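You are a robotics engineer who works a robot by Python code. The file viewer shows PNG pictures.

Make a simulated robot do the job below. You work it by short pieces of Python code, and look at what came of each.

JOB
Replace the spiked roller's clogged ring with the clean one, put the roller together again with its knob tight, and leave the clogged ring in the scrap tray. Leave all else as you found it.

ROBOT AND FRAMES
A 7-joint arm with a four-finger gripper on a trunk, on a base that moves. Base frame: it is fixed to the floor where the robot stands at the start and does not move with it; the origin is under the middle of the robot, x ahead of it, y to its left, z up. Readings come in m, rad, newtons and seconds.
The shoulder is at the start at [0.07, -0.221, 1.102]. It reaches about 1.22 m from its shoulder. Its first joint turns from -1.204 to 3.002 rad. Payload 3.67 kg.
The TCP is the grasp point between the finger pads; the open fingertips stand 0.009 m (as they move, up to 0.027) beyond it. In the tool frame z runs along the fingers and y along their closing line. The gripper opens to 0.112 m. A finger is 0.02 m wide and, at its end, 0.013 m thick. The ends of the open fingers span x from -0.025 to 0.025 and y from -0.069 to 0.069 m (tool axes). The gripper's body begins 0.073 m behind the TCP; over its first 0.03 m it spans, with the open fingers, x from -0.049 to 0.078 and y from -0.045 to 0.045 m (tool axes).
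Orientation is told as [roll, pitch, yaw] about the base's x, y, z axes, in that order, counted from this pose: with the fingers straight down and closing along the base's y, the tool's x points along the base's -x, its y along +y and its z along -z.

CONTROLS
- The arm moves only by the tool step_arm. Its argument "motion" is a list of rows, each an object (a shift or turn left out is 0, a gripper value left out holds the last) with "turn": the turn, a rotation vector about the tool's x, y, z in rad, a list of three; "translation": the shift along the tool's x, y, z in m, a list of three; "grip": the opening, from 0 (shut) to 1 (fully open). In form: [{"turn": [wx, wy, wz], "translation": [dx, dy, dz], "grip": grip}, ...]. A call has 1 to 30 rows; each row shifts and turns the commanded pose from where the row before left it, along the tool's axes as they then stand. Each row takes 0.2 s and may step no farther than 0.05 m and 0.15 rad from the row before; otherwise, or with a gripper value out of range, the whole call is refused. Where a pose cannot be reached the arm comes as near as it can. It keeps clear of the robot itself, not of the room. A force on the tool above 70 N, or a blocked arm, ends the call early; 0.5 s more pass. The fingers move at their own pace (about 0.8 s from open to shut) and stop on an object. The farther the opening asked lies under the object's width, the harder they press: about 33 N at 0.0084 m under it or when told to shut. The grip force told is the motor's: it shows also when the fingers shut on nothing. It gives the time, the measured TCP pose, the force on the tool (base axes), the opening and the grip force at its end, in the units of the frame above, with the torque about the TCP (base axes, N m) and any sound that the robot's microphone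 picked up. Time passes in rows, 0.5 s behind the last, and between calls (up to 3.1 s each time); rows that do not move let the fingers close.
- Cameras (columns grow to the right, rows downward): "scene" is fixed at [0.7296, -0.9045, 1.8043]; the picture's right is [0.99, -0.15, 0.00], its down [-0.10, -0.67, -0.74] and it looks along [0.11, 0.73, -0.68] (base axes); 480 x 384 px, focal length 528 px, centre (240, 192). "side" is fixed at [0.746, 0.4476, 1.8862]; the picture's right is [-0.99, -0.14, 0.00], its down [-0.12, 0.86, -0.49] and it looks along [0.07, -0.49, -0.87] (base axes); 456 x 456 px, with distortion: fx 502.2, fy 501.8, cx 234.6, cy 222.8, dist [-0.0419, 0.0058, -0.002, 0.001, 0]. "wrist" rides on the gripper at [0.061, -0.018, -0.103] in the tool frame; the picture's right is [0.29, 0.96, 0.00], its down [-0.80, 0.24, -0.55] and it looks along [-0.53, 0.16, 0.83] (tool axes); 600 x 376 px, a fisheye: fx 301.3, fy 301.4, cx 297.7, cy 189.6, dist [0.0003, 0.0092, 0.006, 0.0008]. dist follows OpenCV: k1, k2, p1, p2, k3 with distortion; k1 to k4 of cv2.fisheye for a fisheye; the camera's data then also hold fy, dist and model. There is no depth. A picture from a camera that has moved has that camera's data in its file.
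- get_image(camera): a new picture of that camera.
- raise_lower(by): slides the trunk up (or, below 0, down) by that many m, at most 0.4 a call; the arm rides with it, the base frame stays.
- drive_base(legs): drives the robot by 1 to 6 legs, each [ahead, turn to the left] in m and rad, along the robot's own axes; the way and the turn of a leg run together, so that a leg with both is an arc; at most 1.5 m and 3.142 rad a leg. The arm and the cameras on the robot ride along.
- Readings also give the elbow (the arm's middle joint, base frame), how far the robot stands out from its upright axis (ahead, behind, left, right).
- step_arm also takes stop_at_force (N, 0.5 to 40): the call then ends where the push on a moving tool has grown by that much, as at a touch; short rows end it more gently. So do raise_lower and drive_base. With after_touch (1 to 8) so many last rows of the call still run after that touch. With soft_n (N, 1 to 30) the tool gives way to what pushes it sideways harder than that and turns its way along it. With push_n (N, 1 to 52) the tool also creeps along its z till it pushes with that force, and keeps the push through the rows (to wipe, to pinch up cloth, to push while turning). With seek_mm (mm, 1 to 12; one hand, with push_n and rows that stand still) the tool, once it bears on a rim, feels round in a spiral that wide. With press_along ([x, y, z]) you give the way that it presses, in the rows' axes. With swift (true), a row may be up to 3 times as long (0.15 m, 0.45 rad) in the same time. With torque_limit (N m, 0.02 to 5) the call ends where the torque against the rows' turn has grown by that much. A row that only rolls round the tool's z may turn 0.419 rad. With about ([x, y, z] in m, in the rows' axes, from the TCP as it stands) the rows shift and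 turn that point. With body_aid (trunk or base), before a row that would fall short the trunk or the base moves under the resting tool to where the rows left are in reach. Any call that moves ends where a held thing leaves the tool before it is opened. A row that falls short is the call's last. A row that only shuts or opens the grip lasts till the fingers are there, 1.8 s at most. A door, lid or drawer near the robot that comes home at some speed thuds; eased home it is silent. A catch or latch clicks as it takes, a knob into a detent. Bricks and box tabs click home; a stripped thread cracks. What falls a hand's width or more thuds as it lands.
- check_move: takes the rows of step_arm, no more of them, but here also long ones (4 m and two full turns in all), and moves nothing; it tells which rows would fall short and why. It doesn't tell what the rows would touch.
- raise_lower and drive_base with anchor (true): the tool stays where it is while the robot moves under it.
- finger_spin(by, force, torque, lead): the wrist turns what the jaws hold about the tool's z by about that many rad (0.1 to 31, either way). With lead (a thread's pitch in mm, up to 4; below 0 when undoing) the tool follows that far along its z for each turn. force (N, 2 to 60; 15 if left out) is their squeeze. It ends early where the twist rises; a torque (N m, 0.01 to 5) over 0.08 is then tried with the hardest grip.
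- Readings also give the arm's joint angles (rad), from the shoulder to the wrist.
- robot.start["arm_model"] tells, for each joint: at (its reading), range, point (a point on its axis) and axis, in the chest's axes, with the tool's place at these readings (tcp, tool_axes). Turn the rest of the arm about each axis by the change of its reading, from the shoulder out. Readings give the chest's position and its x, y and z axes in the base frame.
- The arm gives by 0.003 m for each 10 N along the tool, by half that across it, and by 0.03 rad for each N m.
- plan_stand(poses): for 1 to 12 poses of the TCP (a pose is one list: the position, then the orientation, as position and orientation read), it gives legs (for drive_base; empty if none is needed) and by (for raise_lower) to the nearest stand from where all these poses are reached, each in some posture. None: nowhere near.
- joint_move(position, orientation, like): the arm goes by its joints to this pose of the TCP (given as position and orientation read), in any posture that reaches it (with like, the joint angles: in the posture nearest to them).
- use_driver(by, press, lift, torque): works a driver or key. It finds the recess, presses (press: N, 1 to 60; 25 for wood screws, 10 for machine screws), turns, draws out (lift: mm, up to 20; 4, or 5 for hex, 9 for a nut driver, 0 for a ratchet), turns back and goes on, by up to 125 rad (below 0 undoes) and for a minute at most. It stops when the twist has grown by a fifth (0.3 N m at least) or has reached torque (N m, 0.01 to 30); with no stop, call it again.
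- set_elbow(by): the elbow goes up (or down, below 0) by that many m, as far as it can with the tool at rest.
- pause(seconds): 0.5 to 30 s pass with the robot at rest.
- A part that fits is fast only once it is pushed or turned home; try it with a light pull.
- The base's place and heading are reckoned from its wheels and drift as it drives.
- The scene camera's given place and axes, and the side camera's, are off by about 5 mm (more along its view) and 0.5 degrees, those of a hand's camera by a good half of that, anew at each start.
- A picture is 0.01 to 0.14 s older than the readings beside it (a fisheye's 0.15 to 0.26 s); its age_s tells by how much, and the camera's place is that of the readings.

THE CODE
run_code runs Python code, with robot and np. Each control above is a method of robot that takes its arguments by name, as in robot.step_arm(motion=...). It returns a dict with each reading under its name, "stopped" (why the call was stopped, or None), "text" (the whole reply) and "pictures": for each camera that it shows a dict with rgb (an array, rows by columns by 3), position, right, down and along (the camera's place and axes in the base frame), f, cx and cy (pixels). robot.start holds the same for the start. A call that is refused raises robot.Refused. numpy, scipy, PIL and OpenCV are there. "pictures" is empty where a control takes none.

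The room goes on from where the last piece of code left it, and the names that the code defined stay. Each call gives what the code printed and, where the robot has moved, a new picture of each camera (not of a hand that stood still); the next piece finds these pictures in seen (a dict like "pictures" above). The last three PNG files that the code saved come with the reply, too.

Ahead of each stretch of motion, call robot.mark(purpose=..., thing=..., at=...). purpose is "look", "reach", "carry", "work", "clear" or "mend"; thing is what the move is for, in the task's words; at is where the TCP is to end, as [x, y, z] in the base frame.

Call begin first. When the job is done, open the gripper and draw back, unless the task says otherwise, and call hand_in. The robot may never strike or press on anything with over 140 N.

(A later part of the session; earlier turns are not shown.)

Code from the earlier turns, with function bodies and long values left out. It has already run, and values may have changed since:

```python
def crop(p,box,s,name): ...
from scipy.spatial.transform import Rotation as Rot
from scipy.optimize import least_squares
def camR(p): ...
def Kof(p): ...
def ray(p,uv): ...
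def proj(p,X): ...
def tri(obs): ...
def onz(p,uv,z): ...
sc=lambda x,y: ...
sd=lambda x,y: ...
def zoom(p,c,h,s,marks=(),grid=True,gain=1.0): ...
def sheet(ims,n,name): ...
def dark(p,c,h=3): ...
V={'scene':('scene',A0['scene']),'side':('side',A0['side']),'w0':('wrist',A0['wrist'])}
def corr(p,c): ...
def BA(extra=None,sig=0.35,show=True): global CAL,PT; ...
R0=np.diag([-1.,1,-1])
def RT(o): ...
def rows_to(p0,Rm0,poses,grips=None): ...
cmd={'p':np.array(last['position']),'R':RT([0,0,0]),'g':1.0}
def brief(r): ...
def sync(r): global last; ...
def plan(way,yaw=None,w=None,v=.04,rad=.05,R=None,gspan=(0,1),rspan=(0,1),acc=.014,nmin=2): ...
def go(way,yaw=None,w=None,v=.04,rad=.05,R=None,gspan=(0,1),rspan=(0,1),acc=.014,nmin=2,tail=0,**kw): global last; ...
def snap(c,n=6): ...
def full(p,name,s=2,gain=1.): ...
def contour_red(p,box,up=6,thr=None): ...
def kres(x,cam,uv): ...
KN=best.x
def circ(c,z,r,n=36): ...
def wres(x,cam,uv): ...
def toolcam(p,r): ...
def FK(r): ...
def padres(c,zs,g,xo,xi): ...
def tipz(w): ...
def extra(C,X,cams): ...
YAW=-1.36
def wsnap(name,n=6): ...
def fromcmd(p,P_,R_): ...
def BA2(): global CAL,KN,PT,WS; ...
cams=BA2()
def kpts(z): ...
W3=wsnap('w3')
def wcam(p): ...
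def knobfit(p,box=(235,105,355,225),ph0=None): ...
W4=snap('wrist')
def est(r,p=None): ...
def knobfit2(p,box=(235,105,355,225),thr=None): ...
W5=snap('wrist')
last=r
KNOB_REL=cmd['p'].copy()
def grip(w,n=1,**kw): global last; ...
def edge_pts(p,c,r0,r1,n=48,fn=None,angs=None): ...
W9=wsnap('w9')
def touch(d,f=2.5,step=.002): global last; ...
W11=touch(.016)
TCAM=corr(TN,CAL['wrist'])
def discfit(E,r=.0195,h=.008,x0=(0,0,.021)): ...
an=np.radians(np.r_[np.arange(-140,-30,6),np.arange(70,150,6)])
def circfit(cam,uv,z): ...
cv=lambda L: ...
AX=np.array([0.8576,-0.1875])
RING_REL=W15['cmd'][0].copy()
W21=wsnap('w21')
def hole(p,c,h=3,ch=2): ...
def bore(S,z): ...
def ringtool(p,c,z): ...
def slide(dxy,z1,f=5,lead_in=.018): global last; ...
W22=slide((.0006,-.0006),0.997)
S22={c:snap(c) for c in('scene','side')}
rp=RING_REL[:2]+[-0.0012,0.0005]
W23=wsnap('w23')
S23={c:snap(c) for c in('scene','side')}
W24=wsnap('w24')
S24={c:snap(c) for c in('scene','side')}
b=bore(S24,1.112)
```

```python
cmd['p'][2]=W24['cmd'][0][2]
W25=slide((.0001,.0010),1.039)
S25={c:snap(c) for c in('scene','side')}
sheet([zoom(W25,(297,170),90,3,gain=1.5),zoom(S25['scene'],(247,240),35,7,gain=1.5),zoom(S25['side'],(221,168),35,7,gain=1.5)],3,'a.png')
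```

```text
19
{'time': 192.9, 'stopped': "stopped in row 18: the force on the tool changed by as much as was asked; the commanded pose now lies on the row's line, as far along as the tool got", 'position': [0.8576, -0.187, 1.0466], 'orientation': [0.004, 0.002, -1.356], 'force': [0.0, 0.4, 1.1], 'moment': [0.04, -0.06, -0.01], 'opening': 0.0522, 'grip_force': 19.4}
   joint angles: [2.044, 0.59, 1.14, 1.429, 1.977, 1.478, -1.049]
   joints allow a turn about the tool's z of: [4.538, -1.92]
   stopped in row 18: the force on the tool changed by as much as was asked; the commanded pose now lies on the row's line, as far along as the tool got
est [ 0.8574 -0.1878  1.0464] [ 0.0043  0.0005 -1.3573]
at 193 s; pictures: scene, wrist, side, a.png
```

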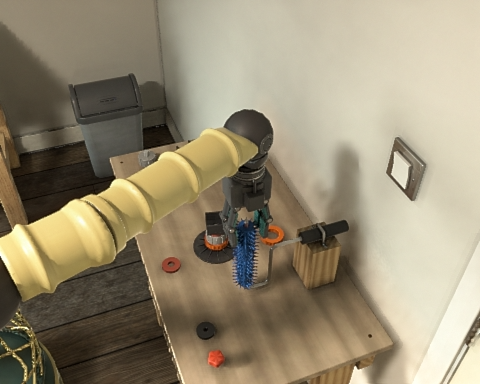

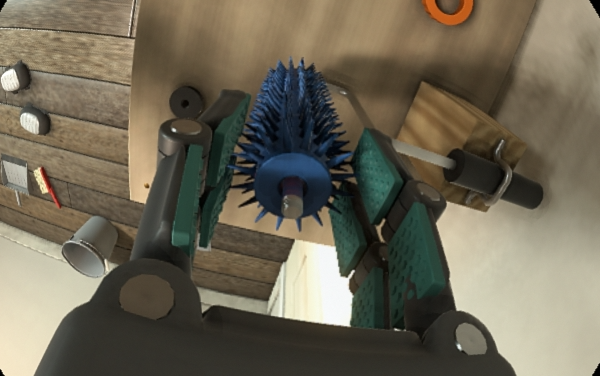

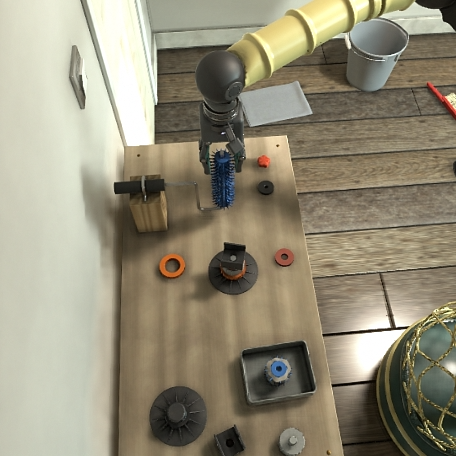

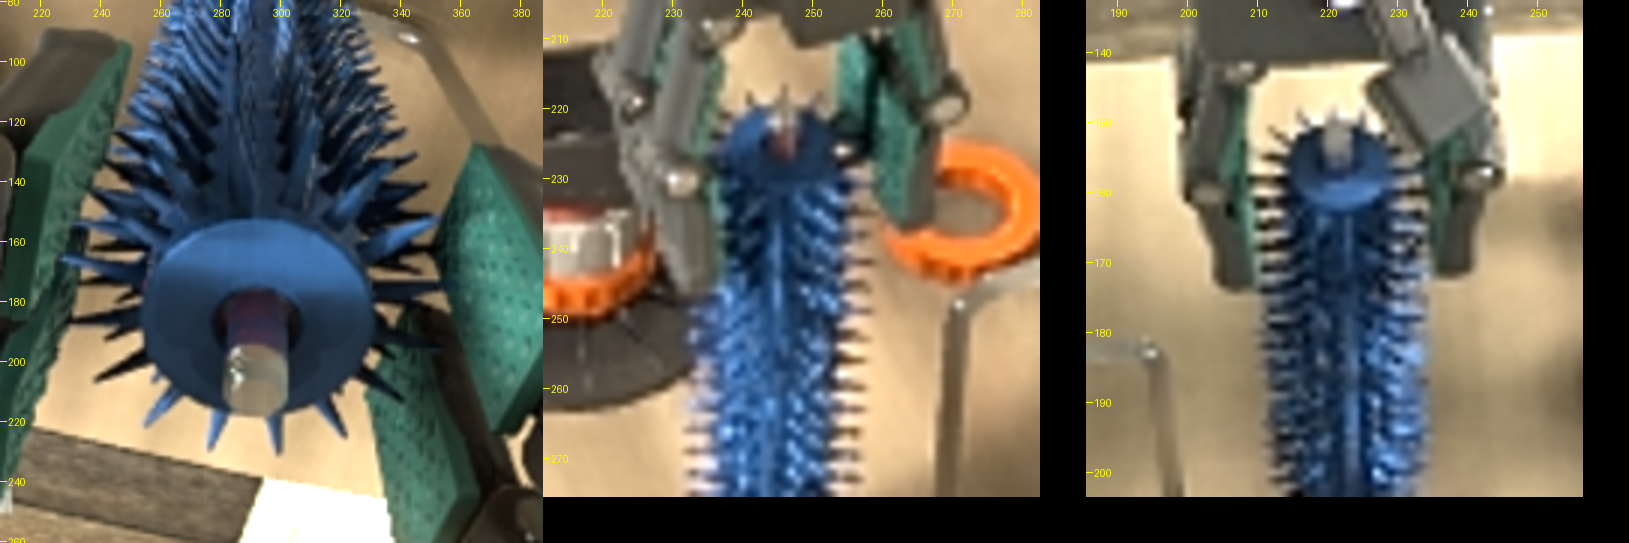

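```python
robot.mark(purpose='clear',thing="the top blue ring",at=[*AX,1.11])
grip(.070)
cmd['p']=W25['cmd'][0].copy()
wp=np.array([0.7578,-0.2730])
robot.mark(purpose='reach',thing="the roller's end washer",at=[*wp,0.8485])
go([(*cmd['p'][:2],1.112),(0.775,-0.26,1.112),(*wp,1.03),(*wp,0.8492)],yaw=YAW,w=.052,v=.04,rad=.035,gspan=(.3,.8))
grip(0.0)
W26=wsnap('w26'); del V['w26']; W26['cmd']=est(last,W26); print(W26['cmd'][0]); S26={c:snap(c) for c in('scene','side')}
sheet([zoom(p,(293,157),50,6,gain=g) for p,g in((W26,2.5),(W11,2.5))]+[zoom(S26['scene'],(246,245),37,8)],3,'a.png')
```

```text
{'time': 193.4, 'stopped': None, 'position': [0.858, -0.1865, 1.0461], 'orientation': [0.004, 0.003, -1.356], 'force': [-0.4, -0.2, -0.2], 'moment': [-0.02, 0.03, -0.01], 'opening': 0.0699, 'grip_force': 0.0}
   mean force: [0.13, -0.01, 0.34]
   joint angles: [2.042, 0.59, 1.14, 1.429, 1.977, 1.478, -1.049]
   joints allow a turn about the tool's z of: [4.538, -1.92]
{'time': 196.7, 'stopped': None, 'position': [0.7583, -0.271, 0.8485], 'orientation': [0.002, -0.001, -1.361], 'force': [-0.3, 0.3, 0.8], 'moment': [0.0, 0.01, 0.0], 'opening': 0.0519, 'grip_force': 0.1}
   joint angles: [1.934, 0.831, 1.002, 1.77, 1.758, 1.241, -0.942]
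   joints allow a turn about the tool's z of: [4.014, -1.92]
   err [ 0.0005  0.002  -0.0007] rows 14
{'time': 197.8, 'stopped': None, 'position': [0.7587, -0.2714, 0.8487], 'orientation': [0.003, -0.001, -1.361], 'force': [0.0, -0.2, 1.1], 'moment': [0.02, 0.02, -0.02], 'opening': 0.038, 'grip_force': 32.4}
   mean force: [-0.11, 0.15, 0.56]
   joint angles: [1.934, 0.833, 1.002, 1.77, 1.758, 1.239, -0.944]
   joints allow a turn about the tool's z of: [4.014, -1.92]
w26 cam-derived tcp - cmd [ 0.0003  0.0028 -0.0001] rot [ 0.0006 -0.0031 -0.0011] read - cmd [ 0.0009  0.0016 -0.0005] FK - cmd [ 0.      0.0016 -0.0017]
[ 0.7591 -0.2723  0.848 ]
at 198 s; pictures: scene, wrist, side, a.png
```

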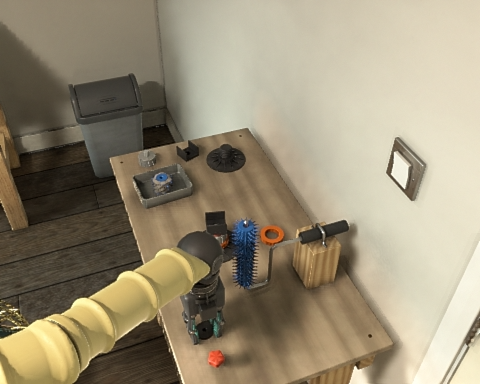

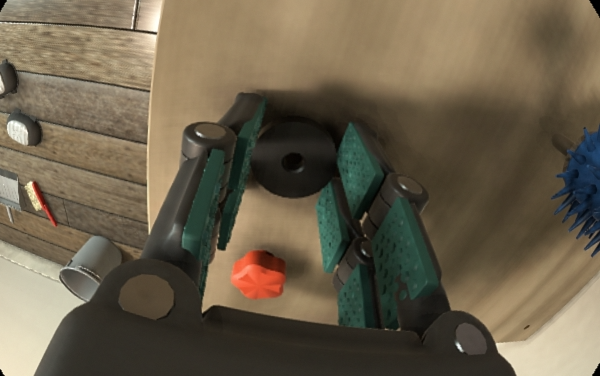

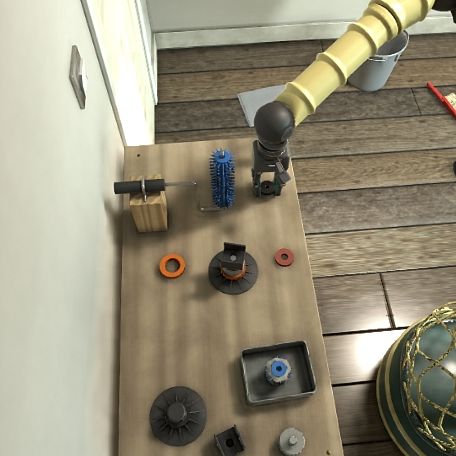

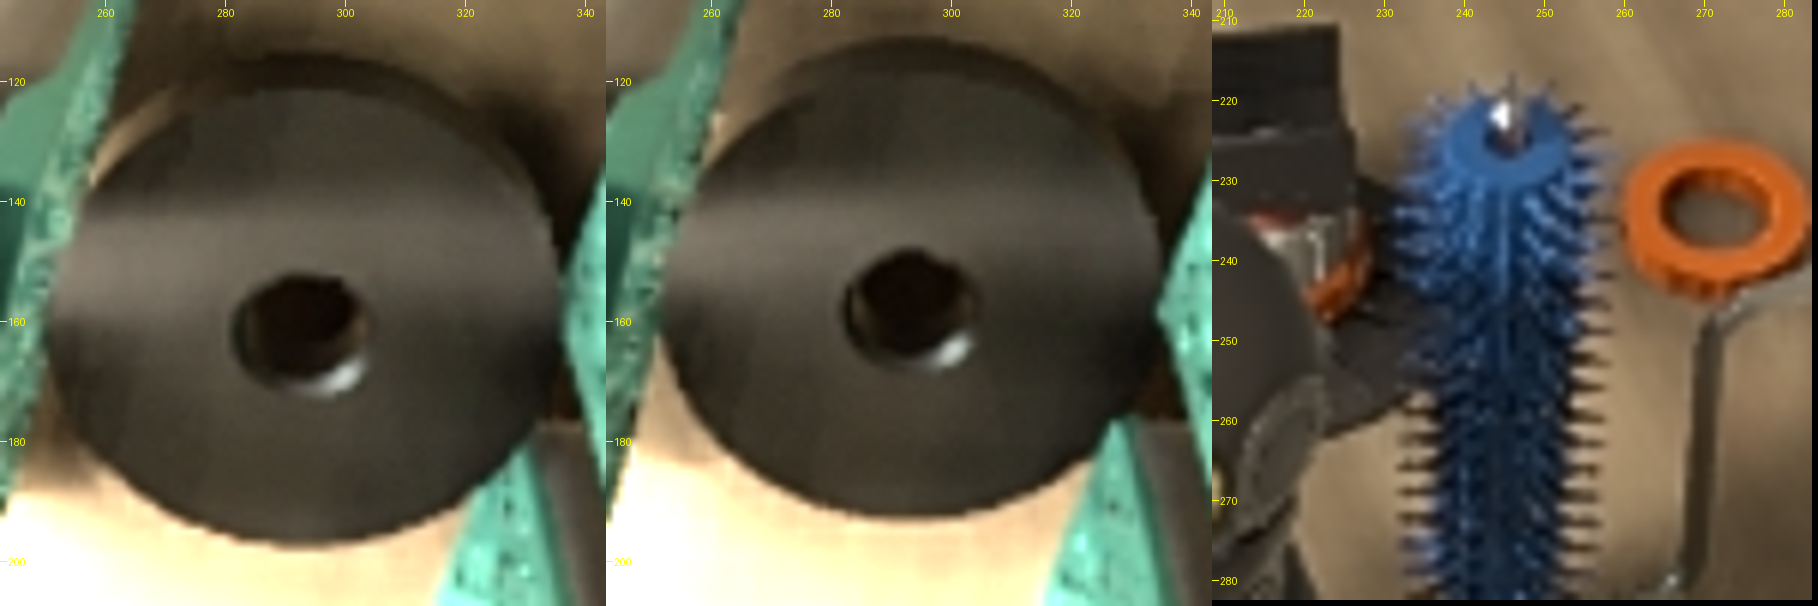

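```python
robot.mark(purpose='carry',thing="the roller's end washer",at=[*AX,1.075])
go([(*wp,1.04),(0.79,-0.245,1.122),(*AX,1.122),(*AX,1.097)],yaw=YAW,v=.04,rad=.04)
W27=wsnap('w27'); del V['w27']; W27['cmd']=est(last,W27); print(W27['cmd'][0]); S27={c:snap(c) for c in('scene','side')}
E=edge_pts(W27,(293,156.5),37,46,angs=an); d27=discfit(E,x0=(0,0,.02)); print(d27, W27['cmd'][0]+W27['cmd'][1]@d27[0])
sheet([zoom(W27,(293,150),55,5,gain=2),zoom(S27['scene'],(246,218),20,13,[proj(cams['scene'],[*AX,1.077])],gain=2),zoom(S27['side'],(221,150),20,13,[proj(cams['side'],[*AX,1.077])],gain=2)],3,'a.png')
```

```text
{'time': 200.9, 'stopped': None, 'position': [0.8569, -0.1852, 1.0967], 'orientation': [0.003, -0.001, -1.361], 'force': [0.1, -0.4, -0.3], 'moment': [0.02, 0.0, 0.0], 'opening': 0.038, 'grip_force': 32.3}
   joint angles: [2.091, 0.572, 1.148, 1.389, 2.012, 1.536, -1.065]
   joints allow a turn about the tool's z of: [4.538, -1.92]
   err [-0.0007  0.0023 -0.0003] rows 13
w27 cam-derived tcp - cmd [-0.0024  0.0021  0.0002] rot [-0.0001 -0.0036  0.0011] read - cmd [-0.0007  0.0023 -0.0003] FK - cmd [0.0003 0.002  0.0007]
[ 0.8575 -0.1867  1.0968]
(array([ 0.0009, -0.0002,  0.02  ]), np.float64(0.0893793952847742)) [ 0.8572 -0.1858  1.0768]
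at 201 s; pictures: scene, wrist, side, a.png
```

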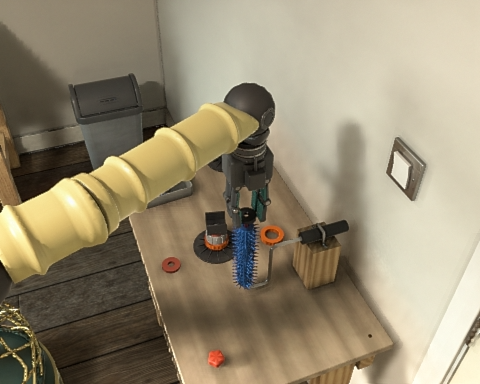

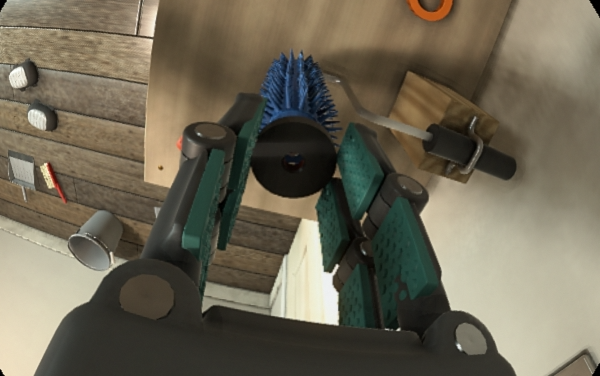

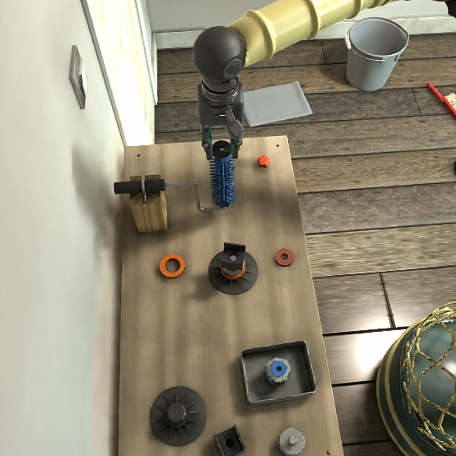

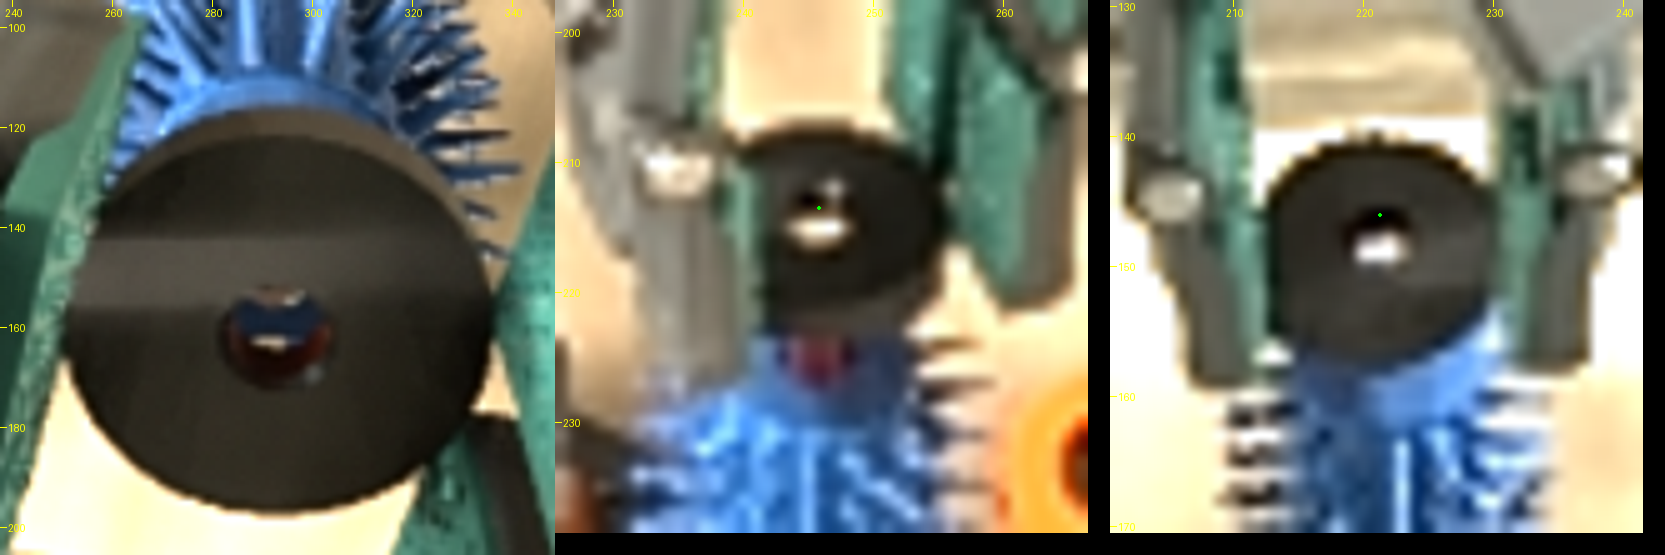

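```python
print(tri([(cams['scene'],(245.7,214)),(cams['side'],(221.0,147.4))]))
cmd['p'][2]=W27['cmd'][0][2]
W28=slide((.0002,-.0013),1.069,f=4,lead_in=.018)
S28={c:snap(c) for c in('scene','side')}
sheet([zoom(W28,(293,150),55,5,gain=2),zoom(W9,(293,150),55,5,gain=2),zoom(S28['scene'],(246,222),20,13,gain=2)],3,'a.png')
```

```text
(array([ 0.8579, -0.1861,  1.0743]), [array([ 0.1, -0. ]), array([0.1, 0. ])])
11
{'time': 203.6, 'stopped': "stopped in row 11: the force on the tool changed by as much as was asked; the commanded pose now lies on the row's line, as far along as the tool got", 'position': [0.858, -0.1872, 1.0746], 'orientation': [0.003, -0.001, -1.361], 'force': [-0.3, -0.7, 1.8], 'moment': [-0.01, 0.0, -0.02], 'opening': 0.038, 'grip_force': 33.0}
   joint angles: [2.072, 0.579, 1.138, 1.407, 1.998, 1.508, -1.059]
   joints allow a turn about the tool's z of: [4.538, -1.92]
   stopped in row 11: the force on the tool changed by as much as was asked; the commanded pose now lies on the row's line, as far along as the tool got
est [ 0.8585 -0.1882  1.0743] [ 0.0028 -0.0019 -1.3623]
at 204 s; pictures: scene, wrist, side, a.png
```

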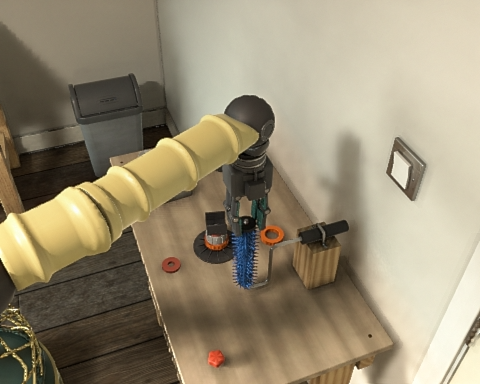

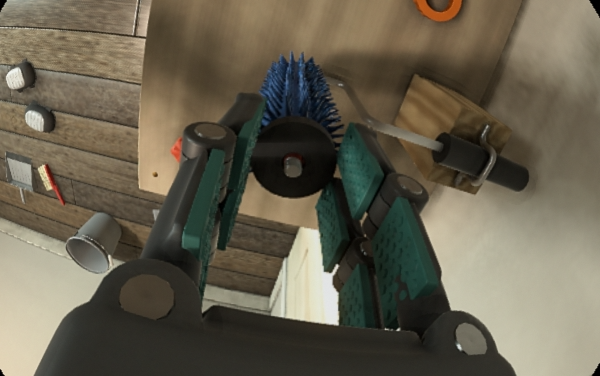

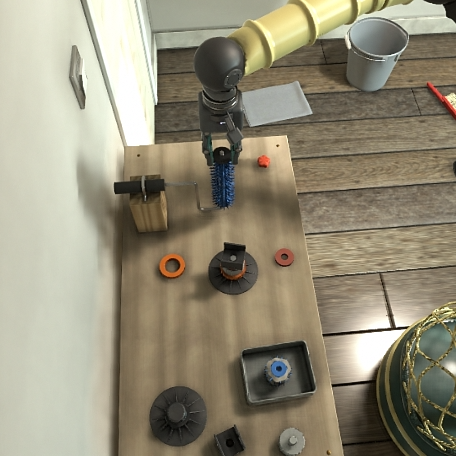

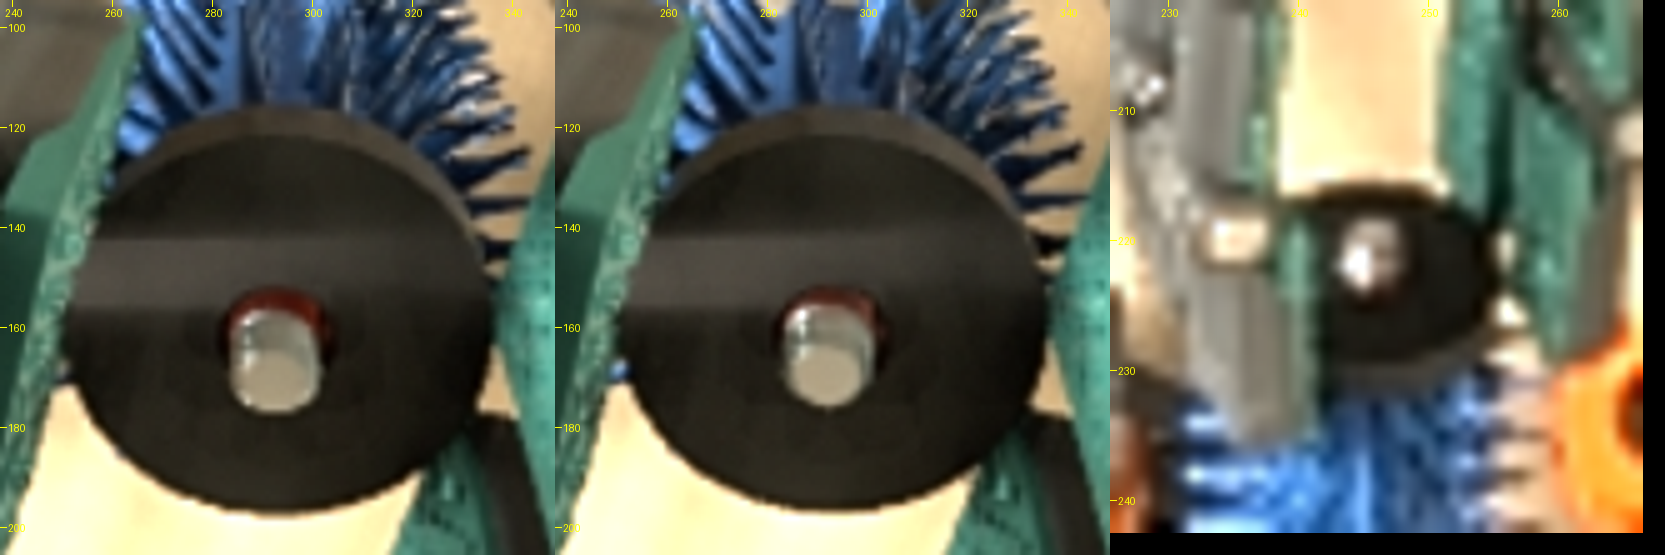

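```python
kc={c:contour_red(S28[c],tuple(int(v) for v in np.r_[proj(cams[c],[.776,-.346,.83])-14,proj(cams[c],[.776,-.346,.83])+14])) for c in('scene','side')}
kc['w']=contour_red(W26,(222,240,296,305)); cc={'scene':cams['scene'],'side':cams['side'],'w':wcam(W26)}
best=None
for ph in np.arange(0,1.25,.3):
    s=least_squares(lambda x:np.concatenate([kres([x[0],x[1],x[2]-.012,x[2],KN[4],KN[5],x[3]],cc[c],kc[c]) for c in kc])*1e3,[.776,-.346,.837,ph],x_scale=[.001]*3+[.1],loss='soft_l1',f_scale=.3)
    if best is None or s.cost<best.cost: best=s
print(best.x,np.std(best.fun),KNOB_REL)
kp=(best.x[:2]+KNOB_REL[:2])/2-[0.001,0]
robot.mark(purpose='clear',thing="the roller's end washer",at=[*AX,1.11])
grip(.052)
cmd['p']=(W28['cmd'][0]+cmd['p'])/2
robot.mark(purpose='reach',thing="the roller's knob",at=[*kp,0.8495])
go([(*cmd['p'][:2],1.112),(0.81,-0.275,1.112),(*kp,1.0),(*kp,0.875)],yaw=YAW,w=.046,v=.04,rad=.04,gspan=(.3,.8))
W29=wsnap('w29'); del V['w29']; W29['cmd']=est(last,W29); print(W29['cmd'][0]); k29=knobfit(W29,(245,90,345,190))
zoom(W29,(293,150),90,4,gain=1.3).save('a.png')
```

```text
[ 0.776  -0.3467  0.8374 -0.2762] 2.053996960331891 [ 0.7763 -0.3457  0.8515]
{'time': 204.1, 'stopped': None, 'position': [0.8588, -0.1875, 1.0745], 'orientation': [0.002, -0.001, -1.361], 'force': [-0.8, -0.3, -0.9], 'moment': [0.0, 0.01, -0.01], 'opening': 0.0523, 'grip_force': 0.1}
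   mean force: [0.29, 0.02, 0.38]
   joint angles: [2.072, 0.579, 1.138, 1.407, 2.0, 1.508, -1.059]
   joints allow a turn about the tool's z of: [4.538, -1.92]
{'time': 207.5, 'stopped': None, 'position': [0.7759, -0.3442, 0.8754], 'orientation': [0.007, 0.004, -1.359], 'force': [0.0, 0.4, -0.3], 'moment': [0.02, 0.01, 0.01], 'opening': 0.0458, 'grip_force': 0.1}
   joint angles: [1.967, 0.911, 0.998, 1.702, 1.784, 1.288, -1.091]
   joints allow a turn about the tool's z of: [4.712, -1.92]
   err [0.0007 0.002  0.0004] rows 13
w29 cam-derived tcp - cmd [-0.0015  0.0015  0.0014] rot [ 0.0043 -0.0047  0.0018] read - cmd [0.0007 0.002  0.0004] FK - cmd [-0.      0.0019  0.0007]
[ 0.7758 -0.3457  0.8754]
knob [ 0.7757 -0.3461  0.8387 -0.2922] rms 0.3036419228844167 in tool [-0.0005 -0.0004  0.0367]
at 208 s; pictures: scene, wrist, side, a.png
```

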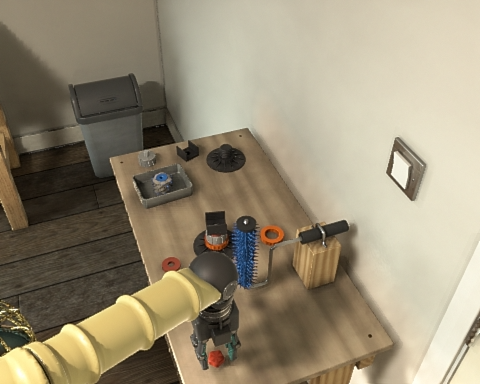

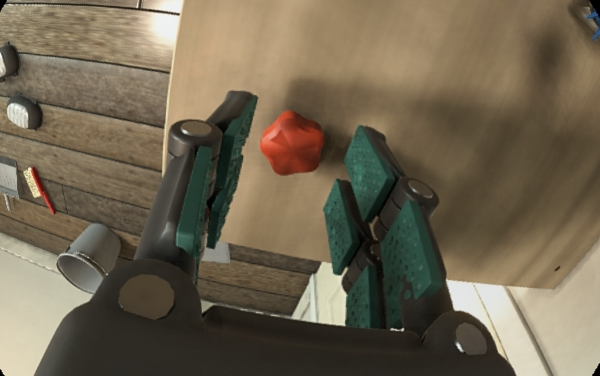

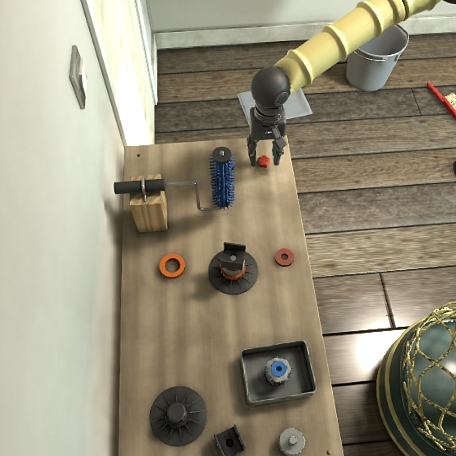

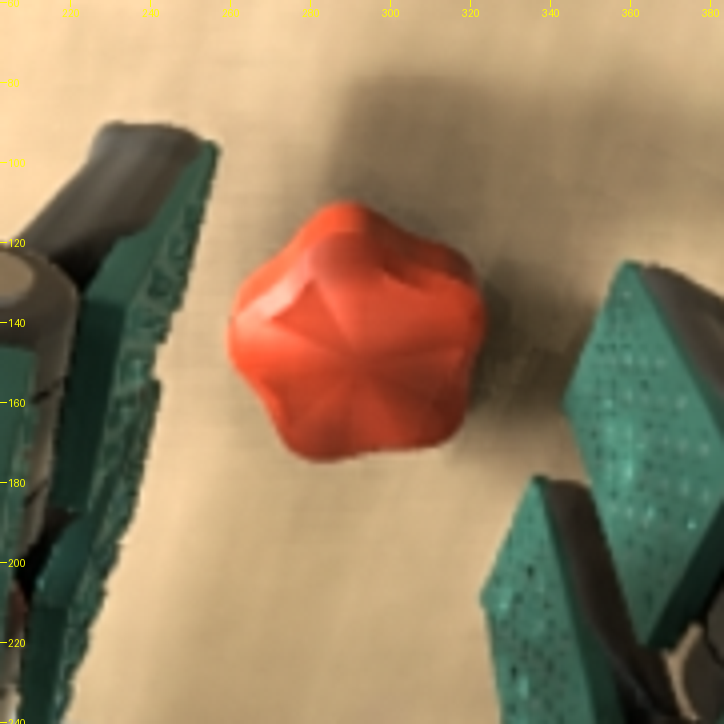

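```python
cmd['p']=W29['cmd'][0].copy(); cmd['R']=W29['cmd'][1].copy(); print(Rot.from_matrix(cmd['R']@R0).as_euler('xyz'))
go([(0.7758,-0.3465,0.8498)],yaw=-1.25,w=.042,v=.015,nmin=3)
grip(0.0)
W30=wsnap('w30'); del V['w30']; W30['cmd']=est(last,W30); print(W30['cmd'][0],Rot.from_matrix(W30['cmd'][1]@R0).as_euler('xyz')); k30=knobfit(W30)
sheet([zoom(p,(293,160),60,5,gain=1.3) for p in(W30,W5,W3)],3,'a.png')
```

```text
[ 0.0063  0.0036 -1.3606]
{'time': 208.5, 'stopped': None, 'position': [0.7763, -0.345, 0.8489], 'orientation': [0.001, -0.003, -1.246], 'force': [0.3, 0.2, 0.9], 'moment': [-0.07, 0.0, 0.0], 'opening': 0.0426, 'grip_force': 0.2}
   joint angles: [1.934, 0.904, 0.99, 1.695, 1.763, 1.262, -1.197]
   joints allow a turn about the tool's z of: [4.712, -1.745]
   err [ 0.0005  0.0015 -0.0009] rows 3
{'time': 209.0, 'stopped': None, 'position': [0.7758, -0.3456, 0.8497], 'orientation': [0.001, -0.001, -1.246], 'force': [0.4, 0.0, 0.3], 'moment': [-0.02, 0.05, 0.02], 'opening': 0.0311, 'grip_force': 33.2}
   mean force: [0.21, 0.13, 0.42]
   joint angles: [1.934, 0.906, 0.99, 1.696, 1.763, 1.262, -1.199]
   joints allow a turn about the tool's z of: [4.712, -1.745]
w30 cam-derived tcp - cmd [-0.0014  0.0015  0.0009] rot [-0.0003 -0.0014  0.0023] read - cmd [ 0.      0.0009 -0.0001] FK - cmd [-0.0005  0.0006 -0.0002]
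[ 0.776  -0.3468  0.8496] [ 0.0011 -0.0008 -1.2489]
knob [ 0.7781 -0.3495  0.8339  0.9086] rms 0.9946930647014631 in tool [-0.0032  0.001   0.0157]
at 209 s; pictures: scene, wrist, side, a.png
```

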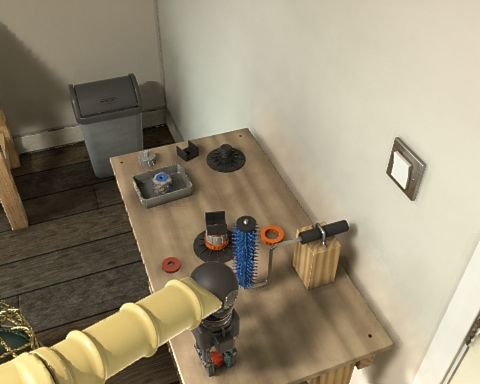

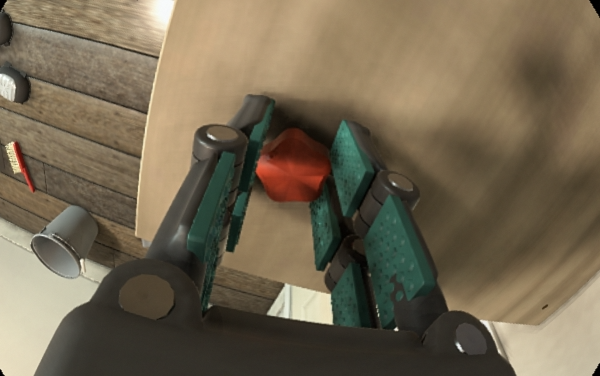

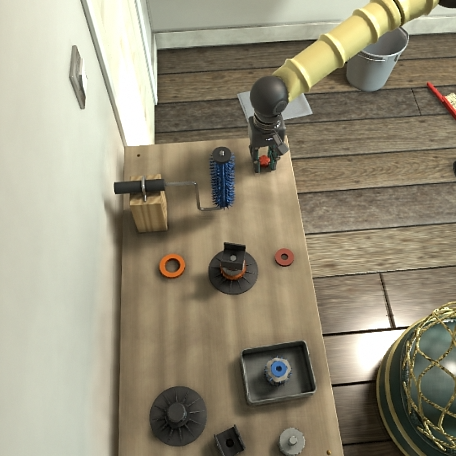

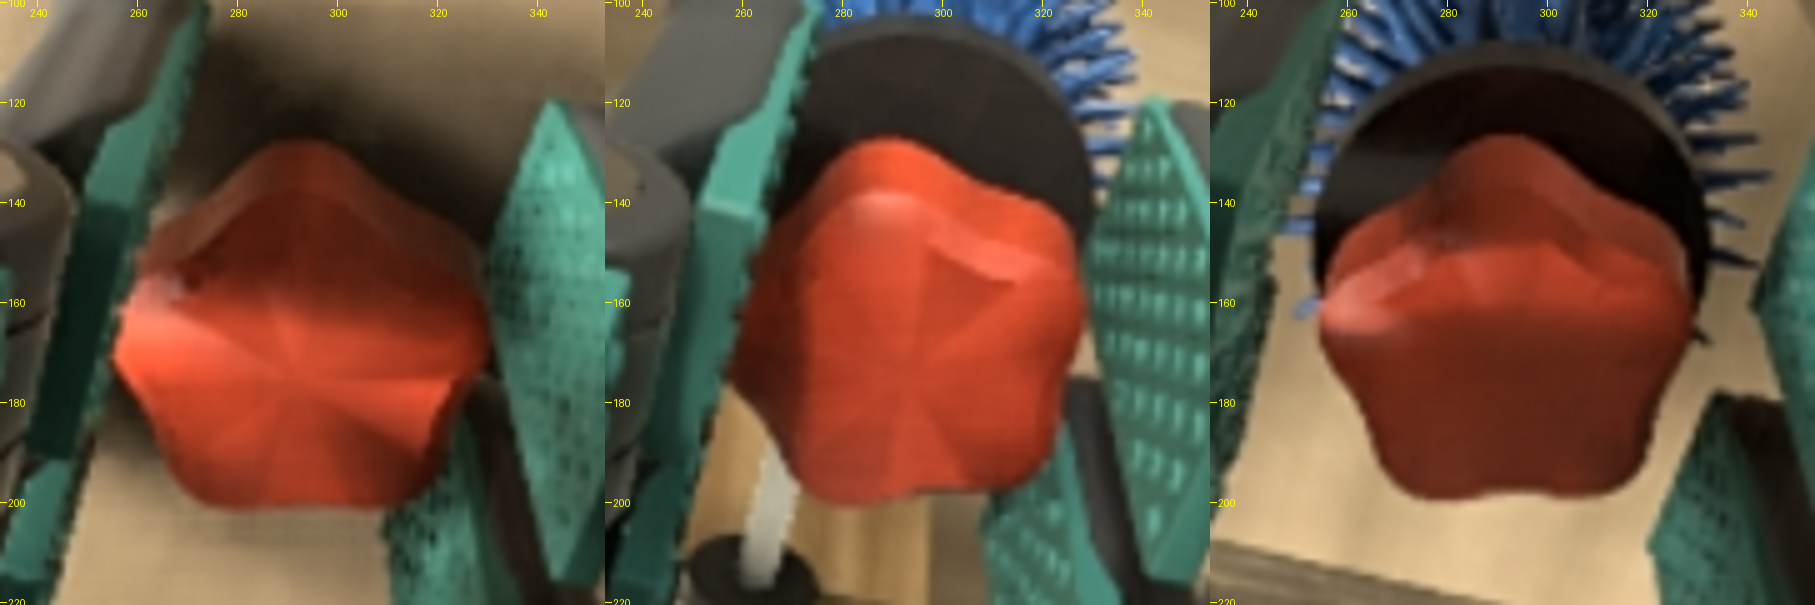

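```python
print(onz(TCAM,(292,175.7),.0125),onz(TCAM,(291.5,174.5),.0143))
robot.mark(purpose='carry',thing="the roller's knob",at=[*AX,1.091])
go([(*cmd['p'][:2],1.02),(0.805,-0.28,1.125),(*AX,1.125),(*AX,1.098)],yaw=0.21,v=.04,rad=.04,rspan=(.12,.9))
W31=wsnap('w31'); del V['w31']; W31['cmd']=est(last,W31); print(W31['cmd'][0],Rot.from_matrix(W31['cmd'][1]@R0).as_euler('xyz')); S31={c:snap(c) for c in('scene','side')}
sheet([zoom(W31,(293,150),60,5,gain=1.5),zoom(W5,(293,150),60,5,gain=1.5),zoom(S31['side'],(221,150),23,13,gain=1.5)],3,'a.png')
for n,p in(('31',W31),('5',W5)):
    E=edge_pts(p,(294,137),30,39,angs=np.radians(np.arange(-120,-10,5))); print(n,np.round(E[::4],1).tolist())
```

```text
[-0.0016  0.0002  0.0125] [-0.0022  0.0001  0.0143]
{'time': 212.9, 'stopped': None, 'position': [0.8592, -0.1841, 1.0967], 'orientation': [-0.003, 0.004, 0.213], 'force': [0.0, 0.1, -0.8], 'moment': [0.01, 0.04, 0.01], 'opening': 0.0311, 'grip_force': 32.5}
   joint angles: [2.032, 0.586, 1.25, 1.382, 1.951, 1.595, -2.616]
   joints allow a turn about the tool's z of: [6.109, -0.349]
   err [ 0.0016  0.0034 -0.0013] rows 17
w31 cam-derived tcp - cmd [0.0008 0.0034 0.0005] rot [-0.0039  0.0008  0.0029] read - cmd [ 0.0016  0.0034 -0.0013] FK - cmd [ 0.001   0.005  -0.0005]
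[ 0.8596 -0.1849  1.0972] [-0.0033  0.0028  0.211 ]
31 [[276.4, 106.6], [287.5, 99.9], [300.4, 100.5], [312.2, 105.5], [321.5, 113.9], [326.4, 125.2]]
5 [[274.5, 103.3], [287.9, 102.2], [300.1, 102.6], [311.5, 106.7], [319.1, 115.9], [326.9, 125.0]]
at 213 s; pictures: scene, wrist, side, a.png
```

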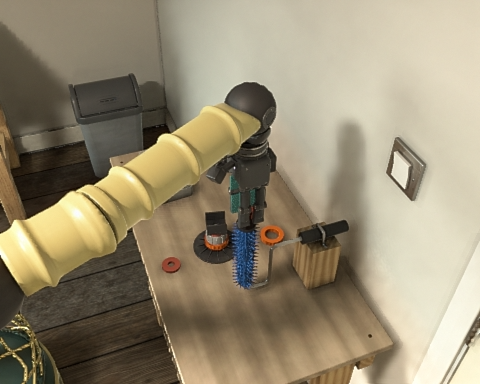

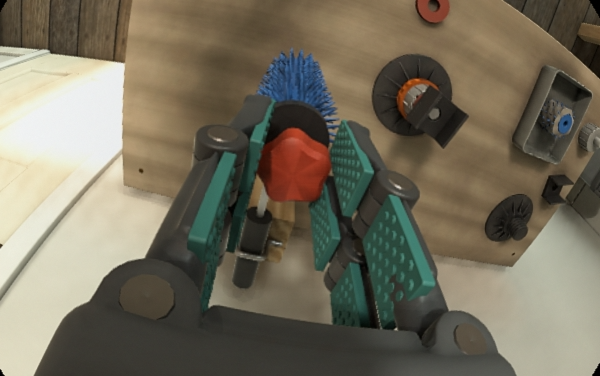

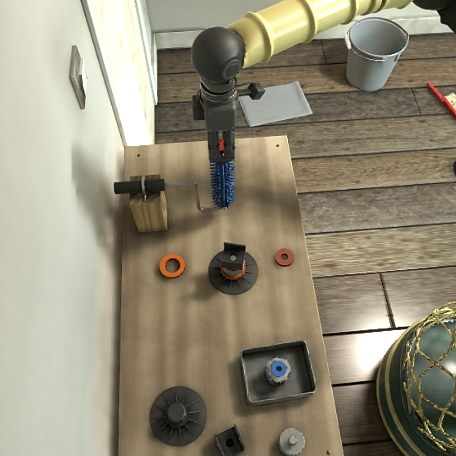

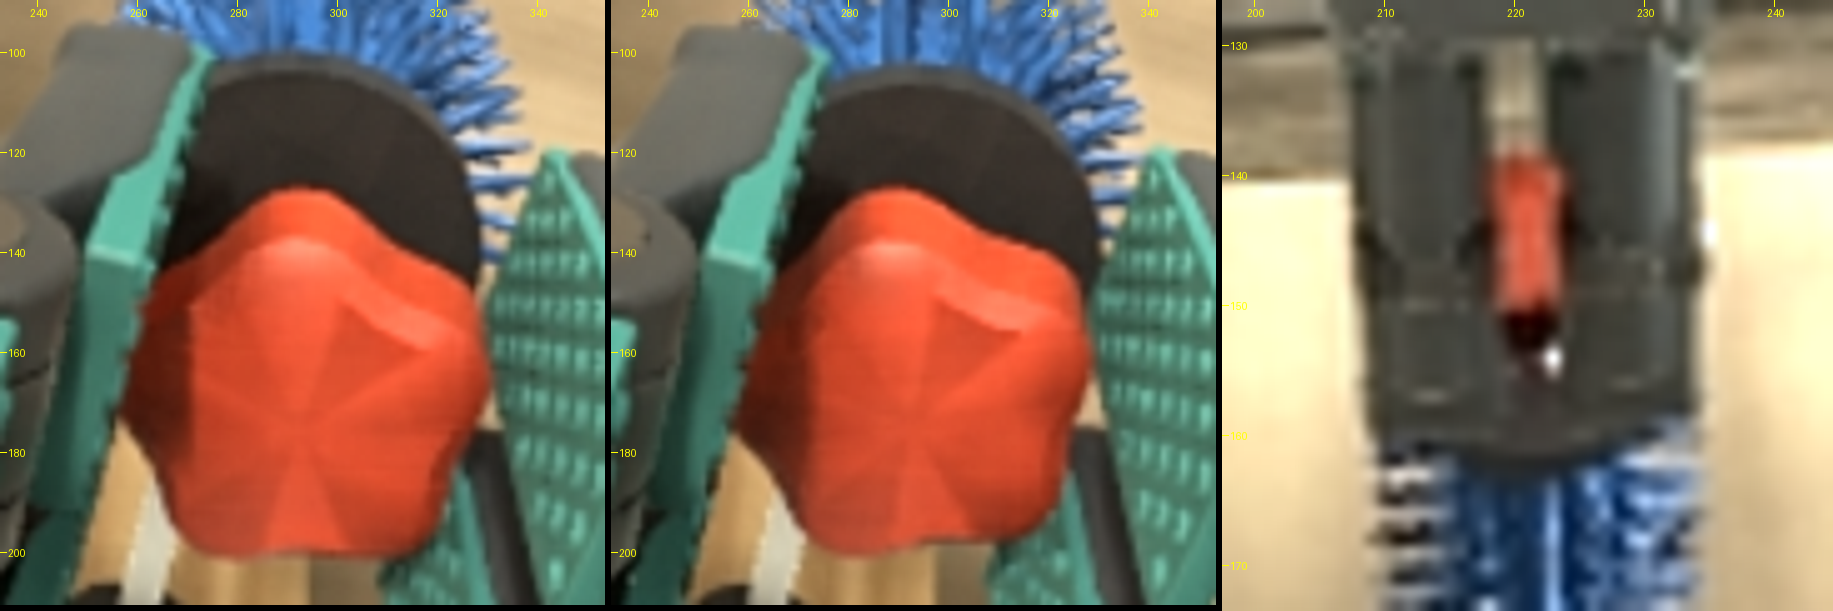

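```python
def washer_tool(p,c,r0,r1,a0,a1):
    E=edge_pts(p,c,r0,r1,angs=np.radians(np.arange(a0,a1,3)),fn=lambda a:np.minimum(a[...,2],95))
    z=p['cmd'][0][2]-1.0535
    s=least_squares(lambda x:wres([x[0],x[1],z,z+.009,.0195],TCAM,E)*1e3,[0,0],x_scale=.001,loss='cauchy',f_scale=.15)
    return s.x,np.median(np.abs(s.fun)),E
def knob_tool(p,z):
    c=contour_red(p,(235,105,355,225),thr=30); best=None
    for ph in np.arange(0,1.25,.3):
        s=least_squares(lambda x:kres([x[0],x[1],z,z+.012,x[3],KN[5],x[2]],TCAM,c)*1e3,[0,0,ph,.015],x_scale=[.001,.001,.1,.001],loss='cauchy',f_scale=.2)
        if best is None or s.cost<best.cost: best=s
    return best.x
out=[]
for n,p,c,r0,r1,a0,a1,z in(('31',W31,(293,135),31,39,-115,12,.0125),('5',W5,(294,137),31,39,-115,12,.0143),('4',W4,(294,146),35,43,-170,15,.0112),('3',W3,(293,147),35,43,-175,5,.0118)):
    w=washer_tool(p,c,r0,r1,a0,a1); print(n,'washer',w[:2],'knob',knob_tool(p,z),'axle by est',p['cmd'][1].T@(np.array([*AX,1.056])-p['cmd'][0])); out.append(zoom(p,(293,140),45,5,w[2].tolist(),gain=1.5))
sheet(out,4,'a.png')
```

```text
31 washer (array([ 0.0005, -0.0013]), np.float64(0.11747258029729327)) knob [-0.0003  0.0003 -0.3033  0.0151] axle by est [ 0.0024 -0.002   0.0412]
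5 washer (array([-0.0008,  0.0004]), np.float64(0.11036283749275844)) knob [-0.0006  0.0003  0.8157  0.015 ] axle by est [-0.0002  0.0005  0.0424]
4 washer (array([-0.0002,  0.0004]), np.float64(0.14178145746857918)) knob [-0.0001 -0.0001  0.2527  0.0151] axle by est [0.0001 0.0005 0.0322]
3 washer (array([ 0.0005, -0.0003]), np.float64(0.9579238059793833)) knob [ 0.0011 -0.0013  0.9162  0.0138] axle by est [ 0.     -0.0001  0.029 ]
at 213 s; pictures: a.png
```

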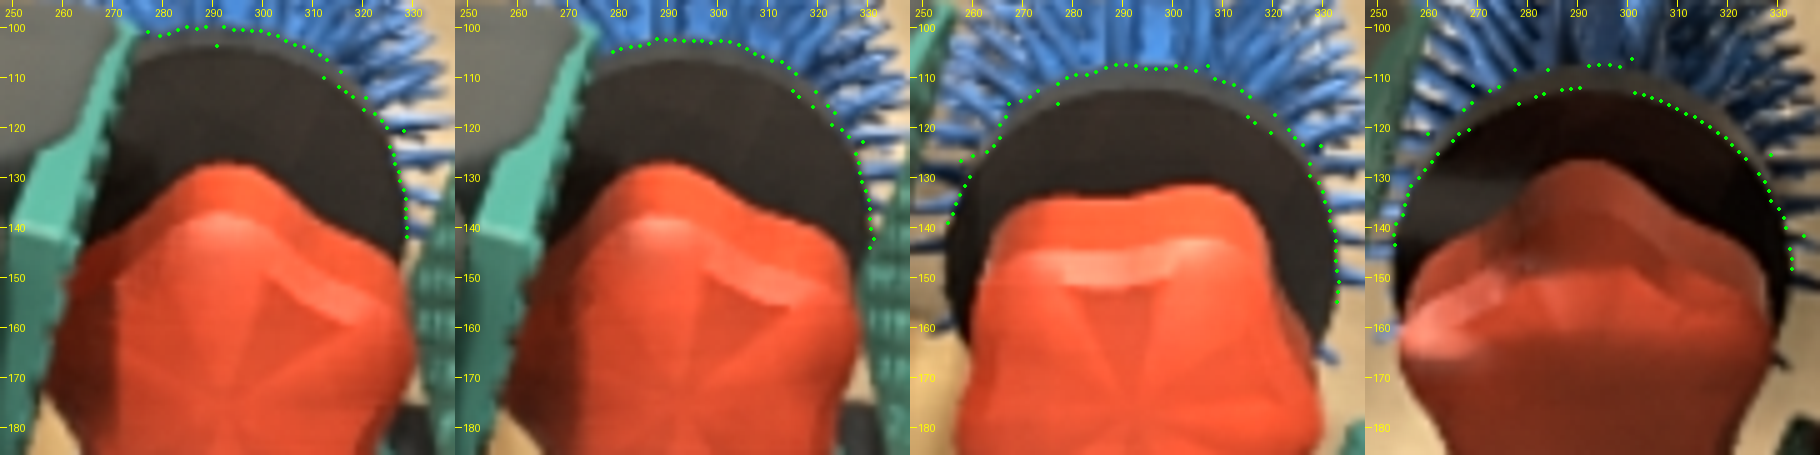

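```python
cmd['p']=W31['cmd'][0].copy(); cmd['R']=W31['cmd'][1].copy()
q=cmd['p']+cmd['R']@np.array([.0016,-.0020,0]); Rv=RT([0,0,.21])
zs=[cmd['p'][2]-.001]+list(cmd['p'][2]-.001-np.arange(.0015,.0151,.0015))
rows=rows_to(cmd['p'],cmd['R'],[(np.array([q[0],q[1],z]),Rv) for z in zs])
r=robot.step_arm(motion=rows,stop_at_force=4); brief(r); last=r
W32=snap('wrist'); W32['cmd']=est(last,W32); print(W32['cmd'][0],Rot.from_matrix(W32['cmd'][1]@R0).as_euler('xyz')); S32={c:snap(c) for c in('scene','side')}
w=washer_tool(W32,(294,143),33,42,-115,5); print(w[:2],knob_tool(W32,.0125))
sheet([zoom(W32,(293,150),60,5,w[2].tolist(),gain=1.5),zoom(S32['scene'],(246,220),23,13,gain=1.5),zoom(S32['side'],(221,150),23,13,gain=1.5)],3,'a.png')
```

```text
{'time': 214.7, 'stopped': "stopped in row 6: the force on the tool changed by as much as was asked; the commanded pose now lies on the row's line, as far along as the tool got", 'position': [0.8573, -0.1858, 1.0906], 'orientation': [-0.007, 0.004, 0.211], 'force': [1.9, 0.7, -1.8], 'moment': [-0.05, -0.03, 0.01], 'opening': 0.0311, 'grip_force': 33.0}
   joint angles: [2.028, 0.592, 1.246, 1.391, 1.944, 1.59, -2.615]
   joints allow a turn about the tool's z of: [6.109, -0.349]
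   stopped in row 6: the force on the tool changed by as much as was asked; the commanded pose now lies on the row's line, as far along as the tool got
[ 0.8584 -0.1875  1.0903] [-0.0071  0.0029  0.2095]
(array([-0.0002,  0.0004]), np.float64(0.12619401461854035)) [-0.      0.0003  0.9461  0.0151]
at 215 s; pictures: scene, wrist, side, a.png
```

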